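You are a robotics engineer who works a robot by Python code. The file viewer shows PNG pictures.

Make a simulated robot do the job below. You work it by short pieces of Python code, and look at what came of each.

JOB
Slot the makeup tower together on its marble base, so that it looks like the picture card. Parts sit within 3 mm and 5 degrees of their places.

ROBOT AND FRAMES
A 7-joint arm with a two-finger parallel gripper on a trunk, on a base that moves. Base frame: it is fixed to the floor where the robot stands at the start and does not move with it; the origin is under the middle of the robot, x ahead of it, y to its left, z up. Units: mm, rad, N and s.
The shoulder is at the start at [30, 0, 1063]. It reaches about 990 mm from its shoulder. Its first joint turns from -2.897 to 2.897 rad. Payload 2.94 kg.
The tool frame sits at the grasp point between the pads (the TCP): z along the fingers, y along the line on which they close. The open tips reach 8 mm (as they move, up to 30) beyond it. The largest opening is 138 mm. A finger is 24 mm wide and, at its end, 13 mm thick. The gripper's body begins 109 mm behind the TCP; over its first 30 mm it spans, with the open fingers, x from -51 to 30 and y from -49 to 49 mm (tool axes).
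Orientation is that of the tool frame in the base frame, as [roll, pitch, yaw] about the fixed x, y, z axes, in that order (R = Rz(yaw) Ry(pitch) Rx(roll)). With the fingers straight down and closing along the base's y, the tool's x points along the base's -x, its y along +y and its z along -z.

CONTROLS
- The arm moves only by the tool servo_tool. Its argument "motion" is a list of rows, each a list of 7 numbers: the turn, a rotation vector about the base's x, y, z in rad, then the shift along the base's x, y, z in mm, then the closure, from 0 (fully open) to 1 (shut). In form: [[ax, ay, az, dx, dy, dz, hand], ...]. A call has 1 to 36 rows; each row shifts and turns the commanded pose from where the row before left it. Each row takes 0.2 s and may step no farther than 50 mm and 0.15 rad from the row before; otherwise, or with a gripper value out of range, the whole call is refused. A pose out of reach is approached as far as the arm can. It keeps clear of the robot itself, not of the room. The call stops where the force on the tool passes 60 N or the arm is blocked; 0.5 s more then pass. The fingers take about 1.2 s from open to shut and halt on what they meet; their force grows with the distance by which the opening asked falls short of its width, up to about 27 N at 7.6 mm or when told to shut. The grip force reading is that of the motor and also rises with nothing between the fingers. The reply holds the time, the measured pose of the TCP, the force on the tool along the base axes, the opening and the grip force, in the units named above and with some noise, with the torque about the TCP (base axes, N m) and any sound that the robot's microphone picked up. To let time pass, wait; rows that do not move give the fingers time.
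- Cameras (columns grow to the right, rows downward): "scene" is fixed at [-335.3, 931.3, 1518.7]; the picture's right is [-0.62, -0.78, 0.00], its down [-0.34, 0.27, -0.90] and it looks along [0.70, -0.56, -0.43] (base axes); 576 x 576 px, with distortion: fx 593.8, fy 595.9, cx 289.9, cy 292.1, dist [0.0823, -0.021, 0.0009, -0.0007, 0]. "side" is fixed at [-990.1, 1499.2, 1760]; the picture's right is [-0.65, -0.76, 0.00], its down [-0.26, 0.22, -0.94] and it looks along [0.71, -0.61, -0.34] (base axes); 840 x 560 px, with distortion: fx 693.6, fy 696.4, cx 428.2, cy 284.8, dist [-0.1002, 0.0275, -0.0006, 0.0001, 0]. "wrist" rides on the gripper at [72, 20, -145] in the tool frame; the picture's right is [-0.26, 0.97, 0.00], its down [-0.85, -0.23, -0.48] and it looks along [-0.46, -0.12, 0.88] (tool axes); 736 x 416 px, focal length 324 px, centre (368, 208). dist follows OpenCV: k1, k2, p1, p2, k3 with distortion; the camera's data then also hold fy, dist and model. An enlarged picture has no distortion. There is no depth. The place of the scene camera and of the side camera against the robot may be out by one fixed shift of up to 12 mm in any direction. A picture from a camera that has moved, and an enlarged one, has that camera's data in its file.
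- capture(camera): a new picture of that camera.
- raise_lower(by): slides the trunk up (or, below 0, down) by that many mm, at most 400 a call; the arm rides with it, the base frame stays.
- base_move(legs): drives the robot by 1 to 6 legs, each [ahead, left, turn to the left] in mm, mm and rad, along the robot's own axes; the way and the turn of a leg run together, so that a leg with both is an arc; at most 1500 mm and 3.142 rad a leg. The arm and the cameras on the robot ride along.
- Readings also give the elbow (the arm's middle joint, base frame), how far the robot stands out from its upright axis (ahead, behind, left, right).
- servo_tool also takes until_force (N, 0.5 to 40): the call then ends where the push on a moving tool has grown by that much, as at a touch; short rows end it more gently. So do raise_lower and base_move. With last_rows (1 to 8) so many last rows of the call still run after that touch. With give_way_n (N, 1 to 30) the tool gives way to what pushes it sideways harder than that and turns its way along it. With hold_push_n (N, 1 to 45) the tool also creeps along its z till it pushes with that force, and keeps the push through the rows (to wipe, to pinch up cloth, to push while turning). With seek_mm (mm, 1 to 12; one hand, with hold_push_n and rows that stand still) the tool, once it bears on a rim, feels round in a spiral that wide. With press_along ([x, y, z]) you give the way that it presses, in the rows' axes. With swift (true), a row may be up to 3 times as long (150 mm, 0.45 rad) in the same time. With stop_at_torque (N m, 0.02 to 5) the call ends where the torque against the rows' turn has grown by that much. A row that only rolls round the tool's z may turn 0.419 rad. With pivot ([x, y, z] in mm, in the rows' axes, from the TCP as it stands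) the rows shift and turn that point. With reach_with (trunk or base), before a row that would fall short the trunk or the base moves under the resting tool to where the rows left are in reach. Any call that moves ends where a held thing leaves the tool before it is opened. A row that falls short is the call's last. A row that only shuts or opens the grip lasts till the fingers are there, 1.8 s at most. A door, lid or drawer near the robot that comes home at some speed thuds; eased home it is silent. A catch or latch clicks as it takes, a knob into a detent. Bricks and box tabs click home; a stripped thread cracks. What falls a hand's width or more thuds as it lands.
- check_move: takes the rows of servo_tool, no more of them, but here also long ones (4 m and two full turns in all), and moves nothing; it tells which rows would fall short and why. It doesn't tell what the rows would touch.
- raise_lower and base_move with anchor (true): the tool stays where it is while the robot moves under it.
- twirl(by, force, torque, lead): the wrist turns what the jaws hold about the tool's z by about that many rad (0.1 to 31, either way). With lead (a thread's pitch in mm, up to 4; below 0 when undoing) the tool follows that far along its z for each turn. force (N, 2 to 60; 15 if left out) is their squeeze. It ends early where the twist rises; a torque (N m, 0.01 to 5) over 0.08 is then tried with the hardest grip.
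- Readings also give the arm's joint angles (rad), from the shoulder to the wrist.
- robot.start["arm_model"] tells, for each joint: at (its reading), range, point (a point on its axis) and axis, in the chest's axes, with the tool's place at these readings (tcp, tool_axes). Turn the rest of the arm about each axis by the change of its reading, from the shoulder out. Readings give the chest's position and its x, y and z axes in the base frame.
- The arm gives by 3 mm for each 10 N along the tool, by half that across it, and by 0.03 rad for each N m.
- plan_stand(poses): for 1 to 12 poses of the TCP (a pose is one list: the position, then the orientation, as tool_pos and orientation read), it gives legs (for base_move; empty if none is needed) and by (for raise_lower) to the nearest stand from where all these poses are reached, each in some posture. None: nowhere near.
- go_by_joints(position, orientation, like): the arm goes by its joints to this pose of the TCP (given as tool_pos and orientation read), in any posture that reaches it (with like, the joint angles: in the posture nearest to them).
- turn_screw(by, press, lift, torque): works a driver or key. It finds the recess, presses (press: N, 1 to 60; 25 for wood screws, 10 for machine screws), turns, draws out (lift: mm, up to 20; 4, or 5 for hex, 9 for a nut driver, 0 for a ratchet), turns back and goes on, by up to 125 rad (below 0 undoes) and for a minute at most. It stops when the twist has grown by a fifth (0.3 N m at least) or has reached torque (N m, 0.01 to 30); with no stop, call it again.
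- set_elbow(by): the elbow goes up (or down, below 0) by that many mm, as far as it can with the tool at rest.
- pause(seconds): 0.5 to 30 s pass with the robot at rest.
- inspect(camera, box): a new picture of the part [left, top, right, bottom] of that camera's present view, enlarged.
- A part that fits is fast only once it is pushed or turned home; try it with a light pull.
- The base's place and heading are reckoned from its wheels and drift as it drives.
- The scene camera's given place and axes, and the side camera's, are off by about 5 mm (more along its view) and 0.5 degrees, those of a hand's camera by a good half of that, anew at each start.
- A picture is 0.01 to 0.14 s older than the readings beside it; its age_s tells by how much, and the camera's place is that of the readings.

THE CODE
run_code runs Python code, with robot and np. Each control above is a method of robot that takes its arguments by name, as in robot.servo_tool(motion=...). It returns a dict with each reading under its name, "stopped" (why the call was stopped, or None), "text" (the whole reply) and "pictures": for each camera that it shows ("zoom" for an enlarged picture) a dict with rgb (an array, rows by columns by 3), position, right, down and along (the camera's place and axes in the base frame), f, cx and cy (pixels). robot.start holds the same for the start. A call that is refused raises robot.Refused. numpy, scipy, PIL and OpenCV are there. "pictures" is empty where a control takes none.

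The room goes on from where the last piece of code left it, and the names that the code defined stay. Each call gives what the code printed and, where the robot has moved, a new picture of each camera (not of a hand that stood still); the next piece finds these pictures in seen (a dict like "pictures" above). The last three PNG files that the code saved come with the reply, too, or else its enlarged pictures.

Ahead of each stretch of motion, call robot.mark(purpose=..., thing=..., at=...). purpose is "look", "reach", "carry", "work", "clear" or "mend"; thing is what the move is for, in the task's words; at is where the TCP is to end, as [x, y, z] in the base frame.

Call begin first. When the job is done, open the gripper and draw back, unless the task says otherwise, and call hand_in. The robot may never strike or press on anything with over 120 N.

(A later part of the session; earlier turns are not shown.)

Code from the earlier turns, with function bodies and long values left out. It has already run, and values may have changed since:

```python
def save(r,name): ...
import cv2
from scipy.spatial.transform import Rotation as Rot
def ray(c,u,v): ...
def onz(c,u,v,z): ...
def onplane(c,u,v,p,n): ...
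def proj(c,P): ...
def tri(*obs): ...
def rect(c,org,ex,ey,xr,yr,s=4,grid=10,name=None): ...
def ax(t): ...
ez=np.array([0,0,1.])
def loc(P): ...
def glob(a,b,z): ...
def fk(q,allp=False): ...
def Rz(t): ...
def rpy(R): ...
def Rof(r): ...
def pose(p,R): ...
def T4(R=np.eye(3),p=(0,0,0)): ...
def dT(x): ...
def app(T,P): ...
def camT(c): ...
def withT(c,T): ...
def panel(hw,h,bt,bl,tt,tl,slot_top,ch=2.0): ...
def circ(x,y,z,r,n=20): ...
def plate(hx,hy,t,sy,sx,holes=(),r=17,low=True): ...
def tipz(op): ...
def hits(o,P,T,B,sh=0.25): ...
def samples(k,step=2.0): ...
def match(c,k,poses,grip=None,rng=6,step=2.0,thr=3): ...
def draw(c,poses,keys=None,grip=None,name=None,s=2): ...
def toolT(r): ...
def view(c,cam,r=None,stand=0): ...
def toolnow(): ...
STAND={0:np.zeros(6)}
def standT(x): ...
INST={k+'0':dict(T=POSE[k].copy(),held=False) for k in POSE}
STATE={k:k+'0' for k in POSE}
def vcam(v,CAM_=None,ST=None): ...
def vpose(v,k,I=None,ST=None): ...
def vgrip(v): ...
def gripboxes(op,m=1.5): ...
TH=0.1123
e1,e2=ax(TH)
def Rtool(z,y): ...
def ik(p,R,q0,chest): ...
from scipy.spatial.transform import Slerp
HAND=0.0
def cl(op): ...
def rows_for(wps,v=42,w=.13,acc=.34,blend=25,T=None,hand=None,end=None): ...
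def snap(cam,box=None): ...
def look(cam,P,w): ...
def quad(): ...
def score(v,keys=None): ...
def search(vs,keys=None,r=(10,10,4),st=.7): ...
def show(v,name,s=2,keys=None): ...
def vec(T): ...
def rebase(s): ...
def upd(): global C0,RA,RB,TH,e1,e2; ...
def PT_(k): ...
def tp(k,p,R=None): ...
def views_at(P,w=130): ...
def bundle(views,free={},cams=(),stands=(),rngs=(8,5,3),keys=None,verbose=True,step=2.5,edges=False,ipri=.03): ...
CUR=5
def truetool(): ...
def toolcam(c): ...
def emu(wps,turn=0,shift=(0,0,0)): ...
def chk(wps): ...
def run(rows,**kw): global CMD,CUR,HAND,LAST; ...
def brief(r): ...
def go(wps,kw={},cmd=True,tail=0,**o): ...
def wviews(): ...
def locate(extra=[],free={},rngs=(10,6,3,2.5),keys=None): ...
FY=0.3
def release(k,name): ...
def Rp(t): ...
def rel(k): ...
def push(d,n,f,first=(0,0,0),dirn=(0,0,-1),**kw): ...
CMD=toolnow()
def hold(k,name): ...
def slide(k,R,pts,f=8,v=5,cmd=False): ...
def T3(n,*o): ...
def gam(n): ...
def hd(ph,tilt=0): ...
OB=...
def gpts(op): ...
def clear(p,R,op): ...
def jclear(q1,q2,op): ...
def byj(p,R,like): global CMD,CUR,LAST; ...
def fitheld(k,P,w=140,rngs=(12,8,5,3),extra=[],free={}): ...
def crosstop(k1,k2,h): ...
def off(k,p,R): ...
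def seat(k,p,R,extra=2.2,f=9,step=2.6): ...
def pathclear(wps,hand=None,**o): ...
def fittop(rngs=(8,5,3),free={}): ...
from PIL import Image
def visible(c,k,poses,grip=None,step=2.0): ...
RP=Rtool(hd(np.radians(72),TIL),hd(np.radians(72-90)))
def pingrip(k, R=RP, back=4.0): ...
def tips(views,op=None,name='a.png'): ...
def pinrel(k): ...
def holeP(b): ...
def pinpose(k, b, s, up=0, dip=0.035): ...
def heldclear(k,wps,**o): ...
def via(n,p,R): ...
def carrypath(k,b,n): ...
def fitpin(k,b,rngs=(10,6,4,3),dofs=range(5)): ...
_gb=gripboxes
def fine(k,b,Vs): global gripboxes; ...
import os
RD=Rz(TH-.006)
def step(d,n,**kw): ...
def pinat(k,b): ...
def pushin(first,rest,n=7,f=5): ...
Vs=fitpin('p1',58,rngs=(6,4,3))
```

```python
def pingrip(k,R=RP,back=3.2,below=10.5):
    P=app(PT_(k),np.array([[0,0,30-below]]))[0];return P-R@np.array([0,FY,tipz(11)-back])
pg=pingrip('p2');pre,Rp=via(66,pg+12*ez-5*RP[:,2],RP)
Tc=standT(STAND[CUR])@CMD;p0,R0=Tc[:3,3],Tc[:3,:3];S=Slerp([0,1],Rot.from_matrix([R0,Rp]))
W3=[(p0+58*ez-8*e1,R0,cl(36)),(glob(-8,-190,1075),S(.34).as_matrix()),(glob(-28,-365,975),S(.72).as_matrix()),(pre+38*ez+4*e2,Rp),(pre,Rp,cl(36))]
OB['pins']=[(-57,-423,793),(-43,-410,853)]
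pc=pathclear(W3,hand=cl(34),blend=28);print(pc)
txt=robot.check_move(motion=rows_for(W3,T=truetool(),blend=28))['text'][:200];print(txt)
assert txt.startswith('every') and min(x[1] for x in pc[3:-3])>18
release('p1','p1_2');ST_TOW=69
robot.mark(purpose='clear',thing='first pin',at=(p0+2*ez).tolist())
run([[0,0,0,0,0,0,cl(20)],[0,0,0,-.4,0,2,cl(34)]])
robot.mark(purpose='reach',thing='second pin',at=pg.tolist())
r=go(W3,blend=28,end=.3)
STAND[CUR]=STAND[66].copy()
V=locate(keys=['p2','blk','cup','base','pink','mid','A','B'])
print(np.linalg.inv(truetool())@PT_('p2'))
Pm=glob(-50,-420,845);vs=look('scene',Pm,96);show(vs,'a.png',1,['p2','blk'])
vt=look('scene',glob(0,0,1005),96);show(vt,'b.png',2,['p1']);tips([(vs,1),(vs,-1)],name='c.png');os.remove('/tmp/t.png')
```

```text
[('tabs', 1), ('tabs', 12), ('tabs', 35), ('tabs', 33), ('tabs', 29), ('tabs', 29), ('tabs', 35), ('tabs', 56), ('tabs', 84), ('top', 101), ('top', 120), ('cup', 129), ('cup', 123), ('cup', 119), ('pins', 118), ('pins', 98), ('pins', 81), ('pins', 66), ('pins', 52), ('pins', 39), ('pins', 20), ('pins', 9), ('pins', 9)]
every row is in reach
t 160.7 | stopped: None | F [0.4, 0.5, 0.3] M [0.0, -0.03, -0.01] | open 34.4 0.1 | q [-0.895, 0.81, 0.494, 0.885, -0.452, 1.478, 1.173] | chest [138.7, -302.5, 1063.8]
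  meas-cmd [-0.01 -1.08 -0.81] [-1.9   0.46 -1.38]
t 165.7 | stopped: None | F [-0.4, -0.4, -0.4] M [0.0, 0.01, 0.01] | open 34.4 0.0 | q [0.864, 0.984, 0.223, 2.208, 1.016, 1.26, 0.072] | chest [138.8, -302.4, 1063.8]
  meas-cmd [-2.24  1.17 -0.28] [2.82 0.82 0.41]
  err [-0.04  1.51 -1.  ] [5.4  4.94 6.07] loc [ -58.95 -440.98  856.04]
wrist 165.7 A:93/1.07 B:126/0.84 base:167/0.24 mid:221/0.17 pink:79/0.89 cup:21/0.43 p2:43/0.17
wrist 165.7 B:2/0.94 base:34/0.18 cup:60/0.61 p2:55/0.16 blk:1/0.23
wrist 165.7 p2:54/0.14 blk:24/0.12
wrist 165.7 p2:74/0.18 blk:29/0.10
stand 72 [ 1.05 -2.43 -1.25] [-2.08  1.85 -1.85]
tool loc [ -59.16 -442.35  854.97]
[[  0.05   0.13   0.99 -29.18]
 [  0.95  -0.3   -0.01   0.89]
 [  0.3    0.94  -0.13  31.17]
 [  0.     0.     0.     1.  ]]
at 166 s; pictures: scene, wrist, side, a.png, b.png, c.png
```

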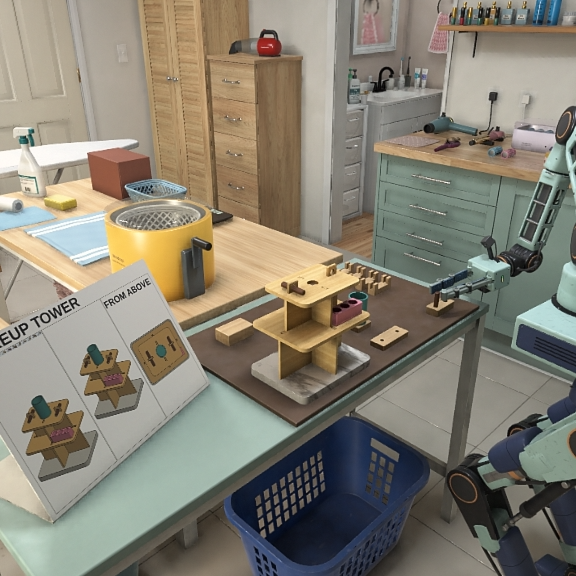

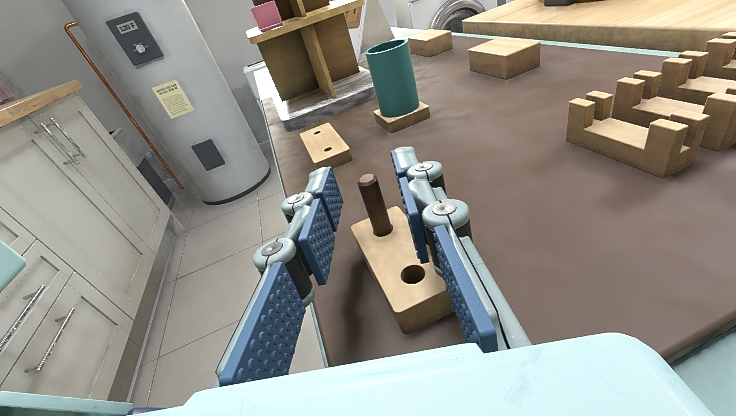

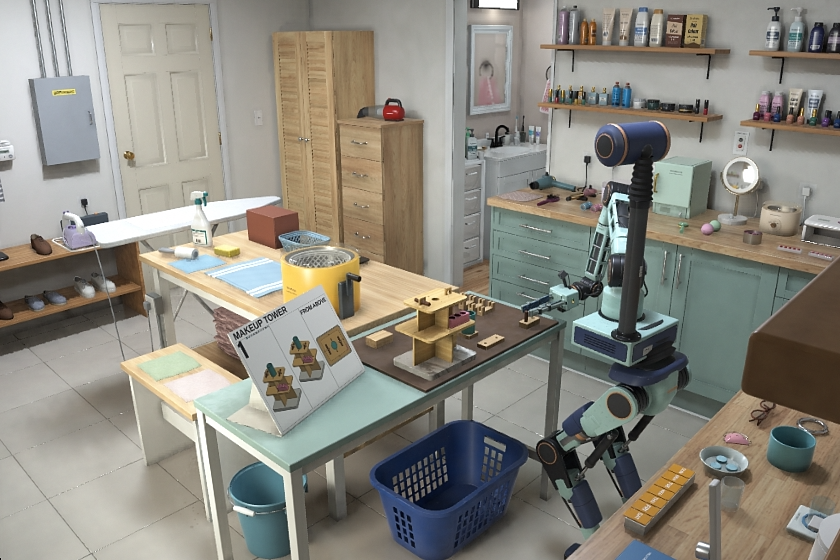

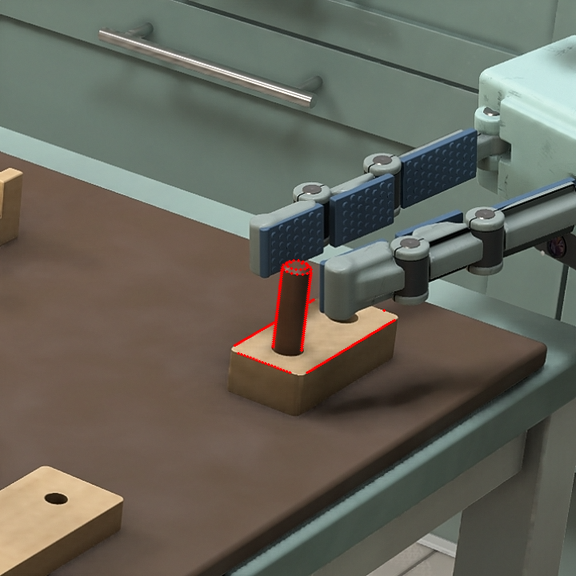

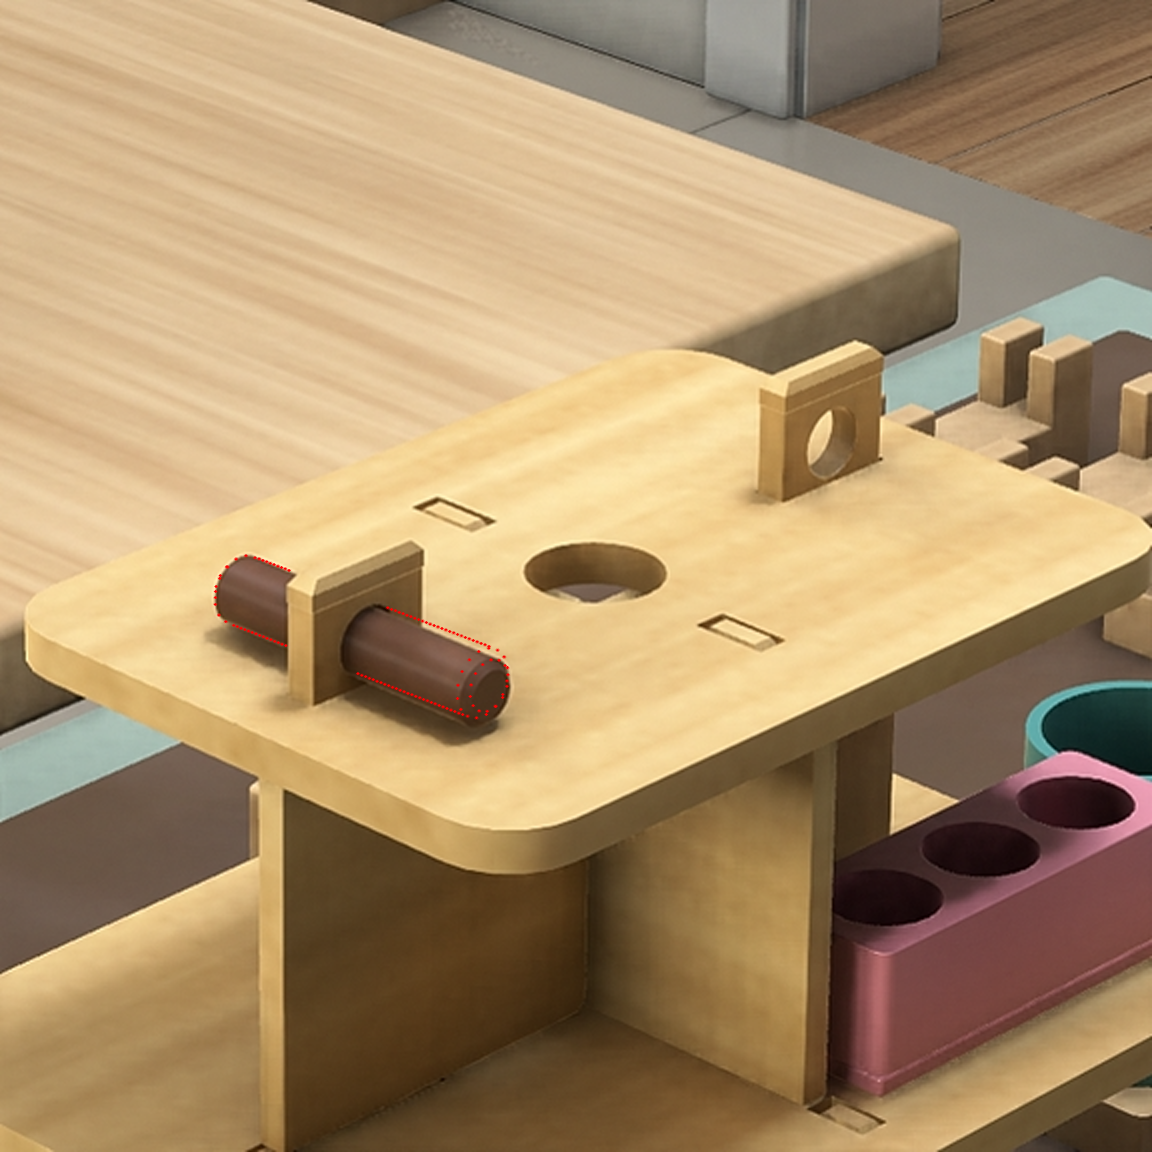

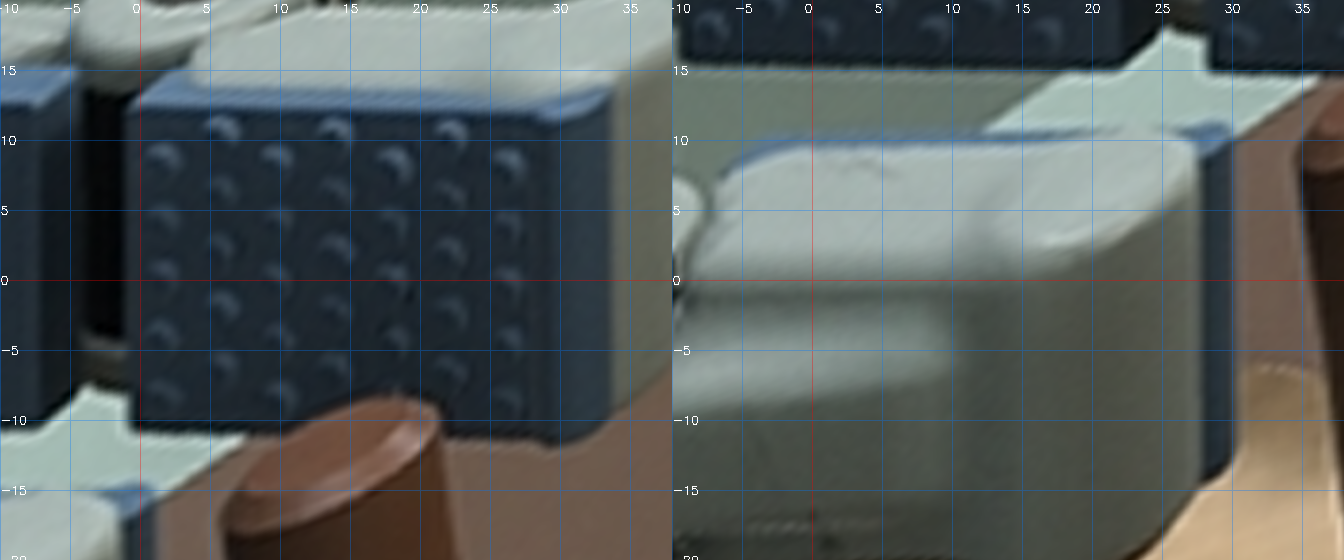

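```python
pg=pingrip('p2',back=3.5)
robot.mark(purpose='reach',thing='second pin',at=pg.tolist())
T=truetool()
rows=rows_for([(pg+[-.8,0,0],T[:3,:3],cl(26))],T=T,v=14)+[[0,0,0,0,0,0,1.]]
r=run(rows)
V=locate(keys=['p2','blk','cup','base','pink','mid','A','B'])
hold('p2','p2_1')
vw=snap('wrist',[270,125,470,238]);Vs=[look('scene',Pm,96),look('side',Pm,140),vw]
bundle(Vs,{'p2_1':range(5)},keys=['p2'],rngs=(8,5,3),ipri=.1);pinrel('p2');rel('p2')
show(vw,'b.png',2,['p2','blk']);tips([(Vs[0],1),(Vs[0],-1)],name='c.png');os.remove('/tmp/t.png')
# refit the upper storey after the first pin
Vt=[look('scene',glob(0,0,975),110),look('side',glob(0,0,975),140),look('scene',glob(0,58,1005),60),look('scene',glob(0,-58,1005),60)]
INST['D3']=dict(INST['D2']);STATE['D']='D3'
for v in Vt:v['st']=dict(STATE)
bundle(Vt,{'D3':(0,4,5)},keys=['D'],rngs=(5,3,2.5),ipri=.3);rel('D');print(loc(holeP(58)),loc(holeP(-58)))
W4=carrypath('p2',-58,69)
heldclear('p2',W4,blend=26,acc=.26,end=.24);print(pathclear(W4,hand=cl(12),blend=26,acc=.26,end=.24))
print(robot.check_move(motion=rows_for(W4,T=truetool(),blend=26,acc=.26,end=.24))['text'][:200])
```

```text
t 167.1 | stopped: None | F [0.6, 0.2, -0.4] M [0.02, 0.01, 0.03] | open 12.0 27.1 | q [0.857, 1.014, 0.223, 2.194, 1.023, 1.246, 0.058] | chest [138.7, -302.5, 1063.8]
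  meas-cmd [-0.84  0.34 -0.22] [ 2.6   2.57 -2.22]
wrist 167.1 A:95/0.93 B:129/0.71 base:159/0.22 mid:178/0.30 cup:24/0.49 p2:18/0.23
wrist 167.1 base:27/0.19 cup:60/0.62 p2:9/0.25
wrist 167.1 p2:6/0.16 blk:9/0.15
wrist 167.1 p2:4/0.13 blk:13/0.09
stand 73 [ 0.24 -1.83 -1.2 ] [-3.63  0.88  0.58]
tool loc [ -57.74 -440.12  845.13]
scene 167.1 p2:44/0.24
side 167.1 p2:43/0.24
wrist 167.1 p2:18/0.24
p2_1 [-19.75   0.21  26.95] [1544.25 1122.24 1348.99] 
pin in tool: centre [-19.75   0.21  26.95] axis [ 0.99 -0.01 -0.13] top [ 9.99  0.01 23.06]
 corner 12 beyond axis 5.38 along 31.31
 corner -12 beyond axis 2.3 along 7.52
p2 at [ -50.41 -417.23   12.8 ] rot mrad (about a,b,z) [-5.26  2.47 -0.  ]
scene 167.1 D:114/0.27
side 167.1 D:118/0.24
scene 167.1 D:68/0.46
scene 167.1 D:32/0.43
D3 [501.57 205.1  917.18] [  1.87  -0.81 102.91] [  0.92  -0.15 917.18]
D at [  0.92  -0.15 108.07] rot mrad (about a,b,z) [  1.82  -0.91 -11.22]
[   1.49   57.69 1007.44] [   0.19  -58.31 1007.23]
[ -50.3 -417.5  799.2] ('pins', 0) [0.86 0.99 0.23 2.2  1.02 1.25 0.07]
[ -49.9 -417.6  816.8] ('pins', 0) [0.86 0.93 0.23 2.23 1.02 1.27 0.1 ]
[ -47.4 -413.9  837.6] ('pins', 0) [0.85 0.86 0.25 2.25 1.02 1.28 0.12]
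[ -40.  -401.4  851.9] ('pins', 9) [0.81 0.77 0.29 2.26 1.02 1.25 0.14]
[ -31.5 -387.2  865. ] ('pins', 28) [0.75 0.69 0.33 2.25 1.01 1.23 0.15]
[ -22.6 -372.8  878.5] ('pins', 49) [0.7  0.61 0.36 2.24 0.99 1.2  0.18]
[ -13.4 -358.3  892.3] ('pins', 71) [0.64 0.54 0.4  2.22 0.96 1.18 0.22]
[  -4.3 -343.4  906.6] ('pins', 93) [0.58 0.47 0.43 2.18 0.93 1.16 0.26]
[   2.  -326.6  922.2] ('cup', 96) [0.52 0.4  0.46 2.15 0.89 1.14 0.31]
[   7.1 -308.7  938.6] ('cup', 91) [0.46 0.34 0.49 2.12 0.84 1.12 0.37]
[  12.3 -290.4  955.4] ('cup', 91) [0.4  0.29 0.52 2.07 0.78 1.11 0.43]
[  17.5 -271.8  972.4] ('cup', 99) [0.33 0.25 0.55 2.01 0.7  1.11 0.5 ]
[  22.8 -252.8  989.8] ('cup', 113) [0.26 0.23 0.57 1.94 0.61 1.11 0.58]
[  28.1 -233.3 1007.4] ('top', 129) [0.18 0.22 0.59 1.86 0.5  1.12 0.67]
[  31.7 -213.1 1023.7] ('top', 116) [0.1  0.22 0.61 1.78 0.39 1.14 0.75]
[  26.6 -190.4 1031.4] ('top', 100) [0.01 0.22 0.64 1.74 0.28 1.15 0.82]
[  18.4 -166.5 1036.5] ('top', 83) [-0.09  0.23  0.66  1.7   0.16  1.16  0.9 ]
[  10.1 -142.3 1041.7] ('top', 68) [-0.2   0.26  0.67  1.65  0.03  1.18  0.98]
[   1.5 -117.6 1047. ] ('tabs', 51) [-0.31  0.29  0.68  1.59 -0.1   1.22  1.06]
[  -7.4  -92.5 1052.3] ('tabs', 35) [-0.44  0.34  0.68  1.53 -0.23  1.28  1.12]
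[ -13.4  -72.5 1049.6] ('tabs', 28) [-0.53  0.38  0.68  1.48 -0.32  1.32  1.16]
[ -13.3  -63.7 1031.4] ('tabs', 12) [-0.56  0.42  0.67  1.49 -0.36  1.29  1.18]
[ -12.   -59.7 1015.4] ('tabs', 8) [-0.57  0.44  0.67  1.51 -0.37  1.26  1.2 ]
[ -11.5  -58.  1008.9] ('tabs', 7) [-0.57  0.45  0.66  1.52 -0.38  1.24  1.21]
[('pins', 0), ('pins', 1), ('pins', 21), ('pins', 37), ('pins', 49), ('pins', 64), ('pins', 82), ('pins', 101), ('cup', 105), ('cup', 107), ('cup', 113), ('cup', 122), ('top', 130), ('top', 114), ('top', 102), ('top', 85), ('top', 70), ('tabs', 55), ('tabs', 46), ('tabs', 50), ('top', 47), ('top', 28), ('top', 12), ('top', 6)]
every row is in reach
at 167 s; pictures: scene, wrist, side, b.png, c.png
```

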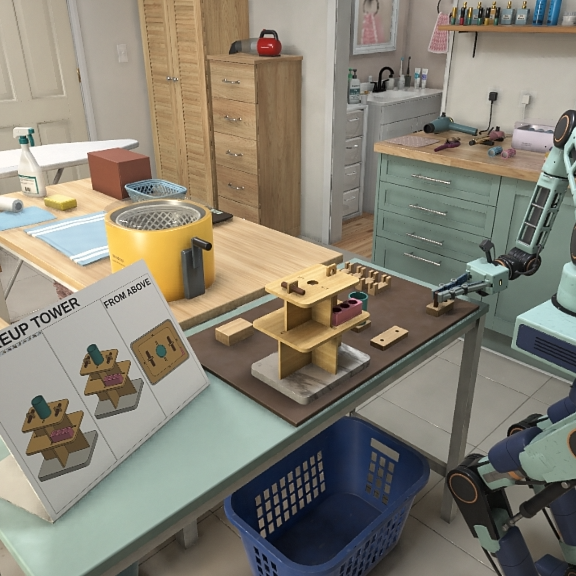

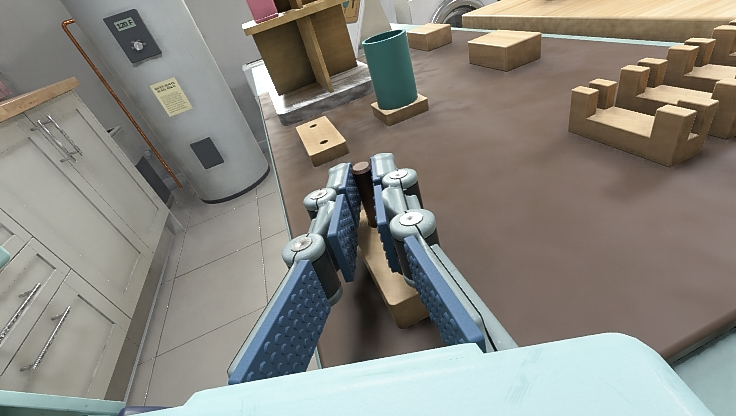

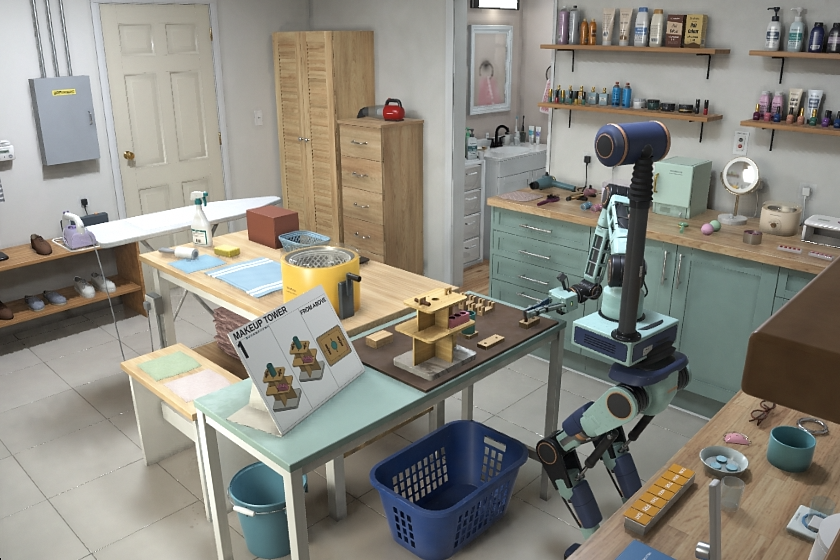

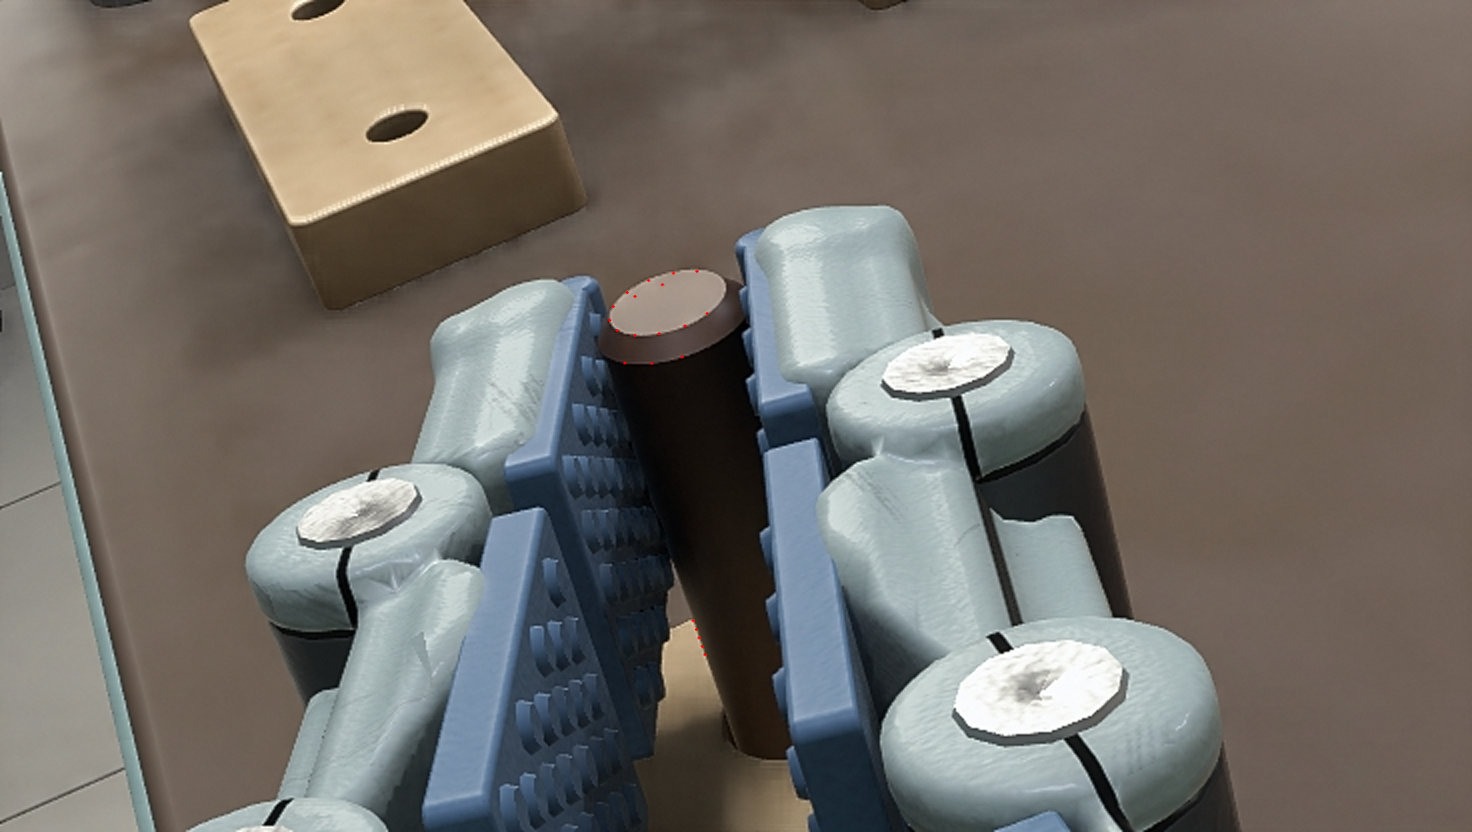

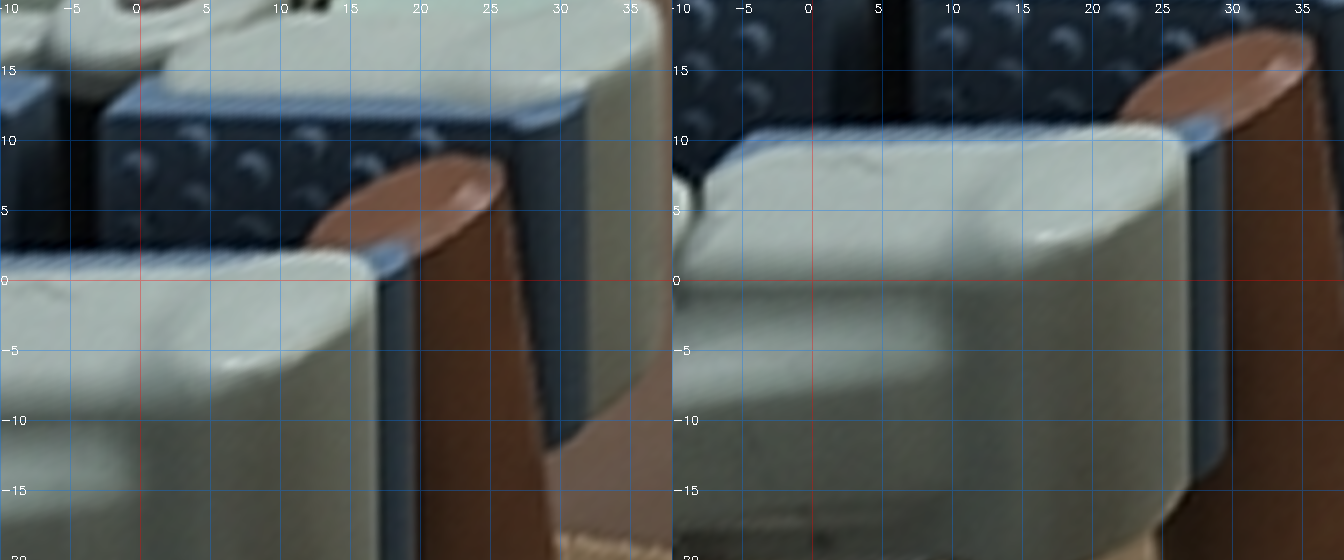

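```python
pinpose.__defaults__=(0,.018)
W4=carrypath('p2',-58,69);W4[0]=(W4[0][0]+10*ez,W4[0][1])
robot.mark(purpose='carry',thing='second pin',at=pinpose('p2',-58,0)[0].tolist())
r=go(W4,blend=26,acc=.26,end=.24)
STAND[CUR]=STAND[69].copy()
Vs=fitpin('p2',-58);fine('p2',-58,Vs)
```

```text
t 172.3 | stopped: None | F [-0.1, 0.4, 0.0] M [0.0, 0.0, 0.03] | open 12.0 27.1 | q [-0.585, 0.442, 0.658, 1.531, -0.386, 1.225, 1.22] | chest [138.7, -302.4, 1063.8]
  meas-cmd [-0.95  0.92 -1.02] [ 3.81 -0.18  0.5 ]
  err [-1.    1.56 -2.36] [0.38 4.47 1.21] loc [ -64.9   -55.7  1031.47]
wrist 172.3 base:30/0.23 mid:52/0.14 pink:35/0.39
wrist 172.3 B:48/1.37 C:44/0.76 D:3/1.82 base:64/0.35 mid:141/0.19 top:109/0.12 pink:42/0.68
wrist 172.3 D:7/1.00 mid:2/0.20 top:5/0.30
wrist 172.3 C:4/0.30 D:33/1.84 mid:1/0.02 top:89/0.15
stand 74 [ 0.67 -0.57 -0.75] [ 3.85 -0.67  5.3 ]
tool loc [ -65.53  -56.49 1032.74]
scene 172.3 p2:49/0.33
side 172.3 p2:49/0.57
wrist 172.3 p2:17/0.34
p2_1 [-19.44   0.5   26.13] [1540.31 1117.52 1350.95] 
pin in tool: centre [-19.44   0.5   26.13] axis [ 0.99 -0.01 -0.12] top [10.33  0.25 22.39]
 corner 12 beyond axis 5.99 along 30.93
 corner -12 beyond axis 3.03 along 7.11
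nose [-13.55   1.92   1.2 ]
centre [-43.55   1.84   1.67]
tail [-73.55   1.77   2.13]
scene 172.3 p2:64/0.52
side 172.3 p2:64/0.50
wrist 172.3 p2:61/0.29
wrist 172.3 p2:22/0.14
p2_1 [-19.43   0.43  26.08] [1541.09 1126.13 1354.6 ] 
pin in tool: centre [-19.43   0.43  26.08] axis [ 0.99 -0.   -0.13] top [10.32  0.41 22.25]
 corner 12 beyond axis 6.14 along 30.89
 corner -12 beyond axis 3.1 along 7.09
nose [-13.57   1.62   1.14]
centre [-43.56   1.77   1.71]
tail [-73.56   1.93   2.28]
at 172 s; pictures: scene, wrist, side, a.png, b.png, c.png
```

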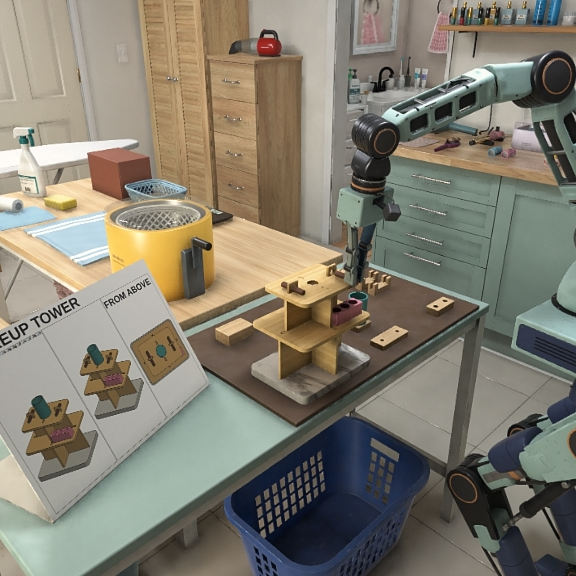

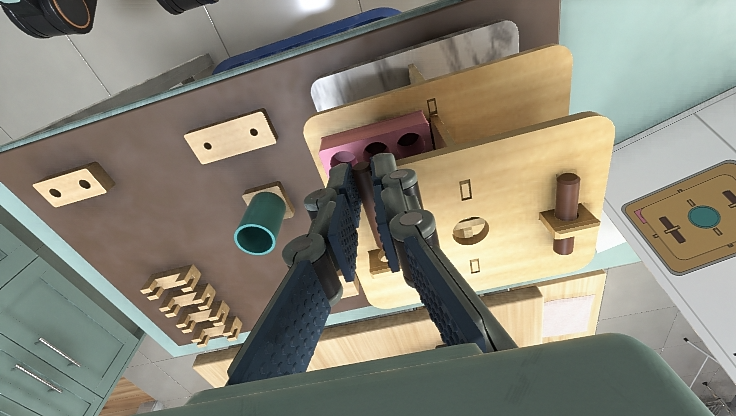

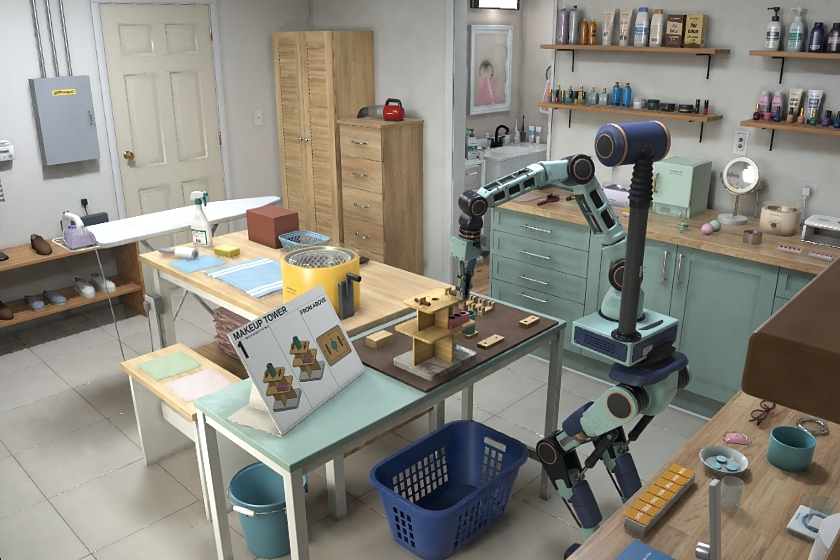

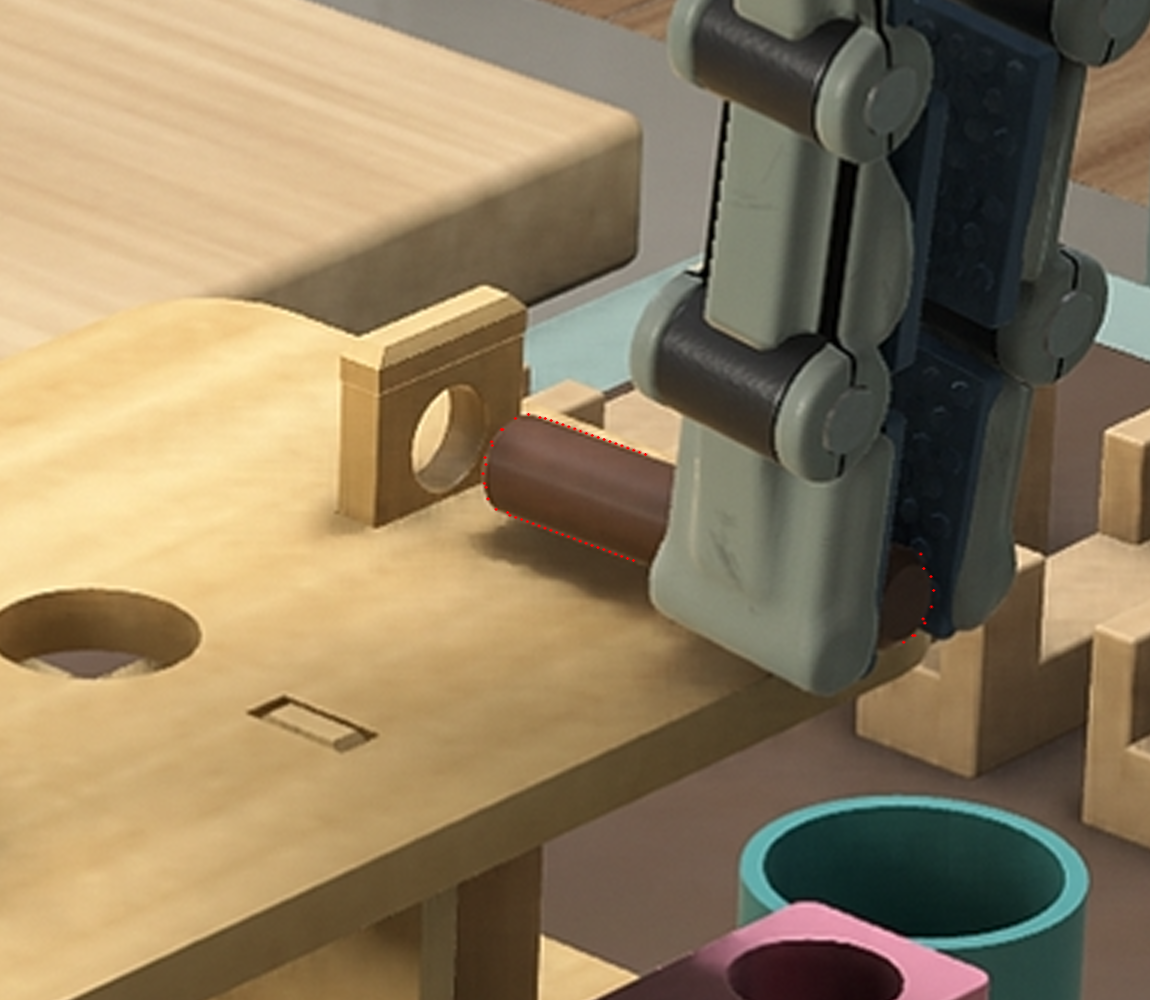

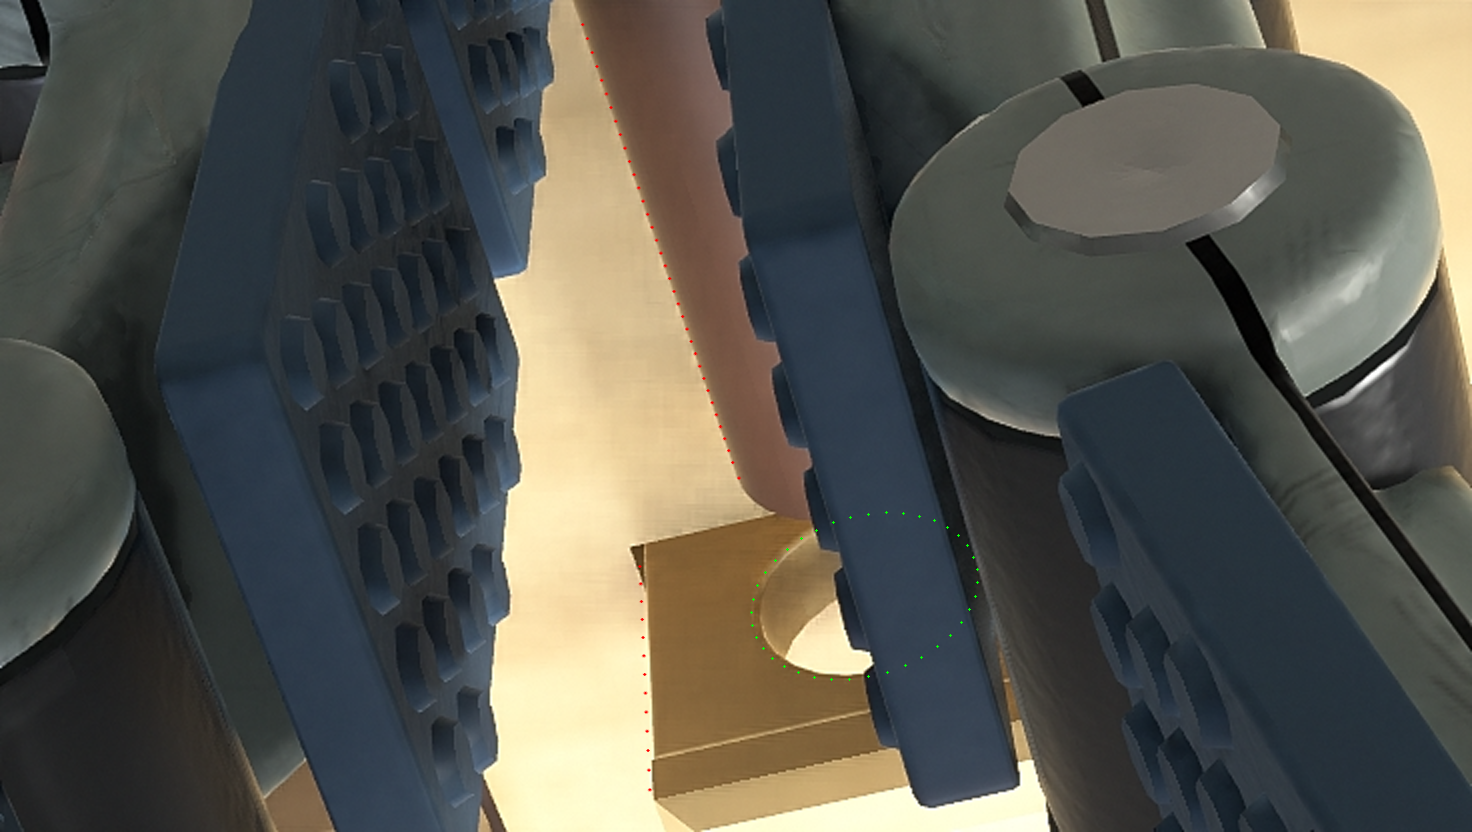

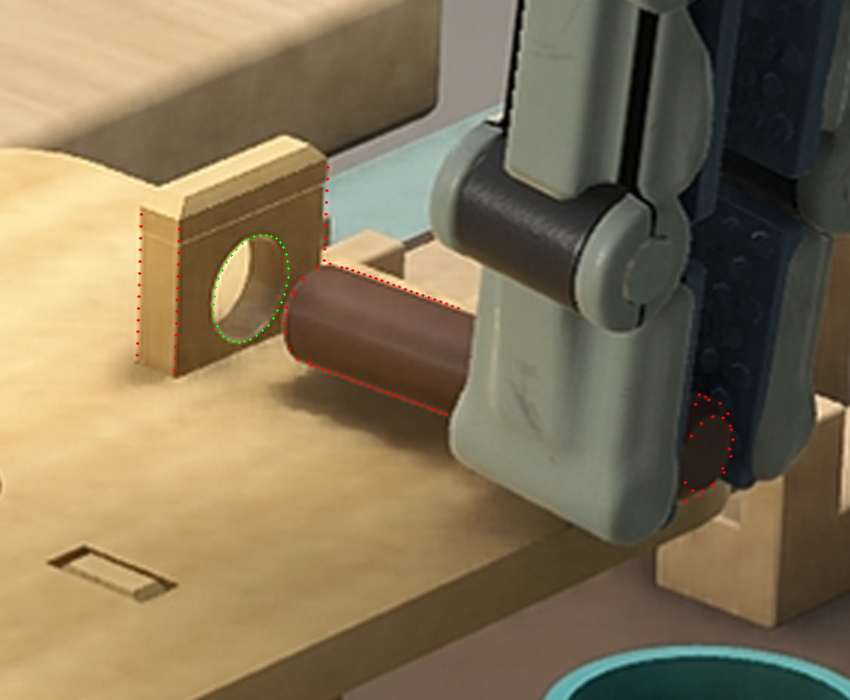

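```python
robot.mark(purpose='carry',thing='second pin',at=pinpose('p2',-58,0)[0].tolist())
r=step([8.6,-1.2,-.9],2,until_force=4)
Vs=fitpin('p2',-58,rngs=(6,4,3));fine('p2',-58,Vs)
n_,c_,t_=pinat('p2',-58)
if not r['stopped'] and np.hypot(n_[1]-.3,n_[2])<1.5:
    robot.mark(purpose='work',thing='second pin',at=pinpose('p2',-58,0)[0].tolist())
    r=pushin([1.2,.3-n_[1],.2-n_[2]],[-c_[0]-1.2,0,n_[2]-c_[2]])
    Vs=fitpin('p2',-58,rngs=(6,4,3));fine('p2',-58,Vs)
```

```text
t 173.1 | stopped: None | F [0.7, 0.2, -0.1] M [-0.06, 0.02, -0.01] | open 12.0 27.2 | q [-0.578, 0.45, 0.653, 1.515, -0.387, 1.229, 1.204] | chest [138.7, -302.5, 1063.8]
  meas-cmd [-1.71  0.14 -0.42] [ 4.72  1.86 -0.2 ]
wrist 173.1 base:30/0.17 mid:56/0.13 top:8/0.25 pink:40/0.41
wrist 173.1 B:41/1.55 C:44/0.75 D:14/1.92 base:62/0.51 mid:136/0.19 top:131/0.15 pink:44/0.65
wrist 173.1 D:7/1.08 mid:1/0.09 top:4/0.26
wrist 173.1 C:4/0.47 D:34/1.87 top:84/0.16
stand 75 [ 1.62 -0.01  0.15] [ 4.04 -1.76  5.45]
tool loc [ -56.99  -57.97 1033.22]
scene 173.1 p2:46/0.51
side 173.1 p2:47/0.37
wrist 173.1 p2:16/0.18
p2_1 [-19.45   0.45  25.96] [1536.12 1116.67 1355.24] 
pin in tool: centre [-19.45   0.45  25.96] axis [ 0.99 -0.01 -0.12] top [10.34  0.27 22.35]
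 corner 12 beyond axis 6.04 along 30.94
 corner -12 beyond axis 3.17 along 7.11
nose [-5.03  0.39  1.94]
centre [-35.03   0.39   2.3 ]
tail [-65.03   0.4    2.66]
scene 173.1 p2:63/0.60
side 173.1 p2:62/0.38
wrist 173.1 p2:60/0.43
wrist 173.1 p2:22/0.27
p2_1 [-19.42   0.45  25.91] [1537.38 1123.97 1357.64] 
pin in tool: centre [-19.42   0.45  25.91] axis [ 0.99 -0.   -0.12] top [10.35  0.45 22.2 ]
 corner 12 beyond axis 6.18 along 30.89
 corner -12 beyond axis 3.24 along 7.08
nose [-5.06  0.2   1.87]
centre [-35.06   0.39   2.34]
tail [-65.06   0.58   2.81]
nose/centre/tail [-5.06  0.2   1.87] [-35.06   0.39   2.34] [-65.06   0.58   2.81]
at 173 s; pictures: scene, wrist, side, a.png, b.png, c.png
```

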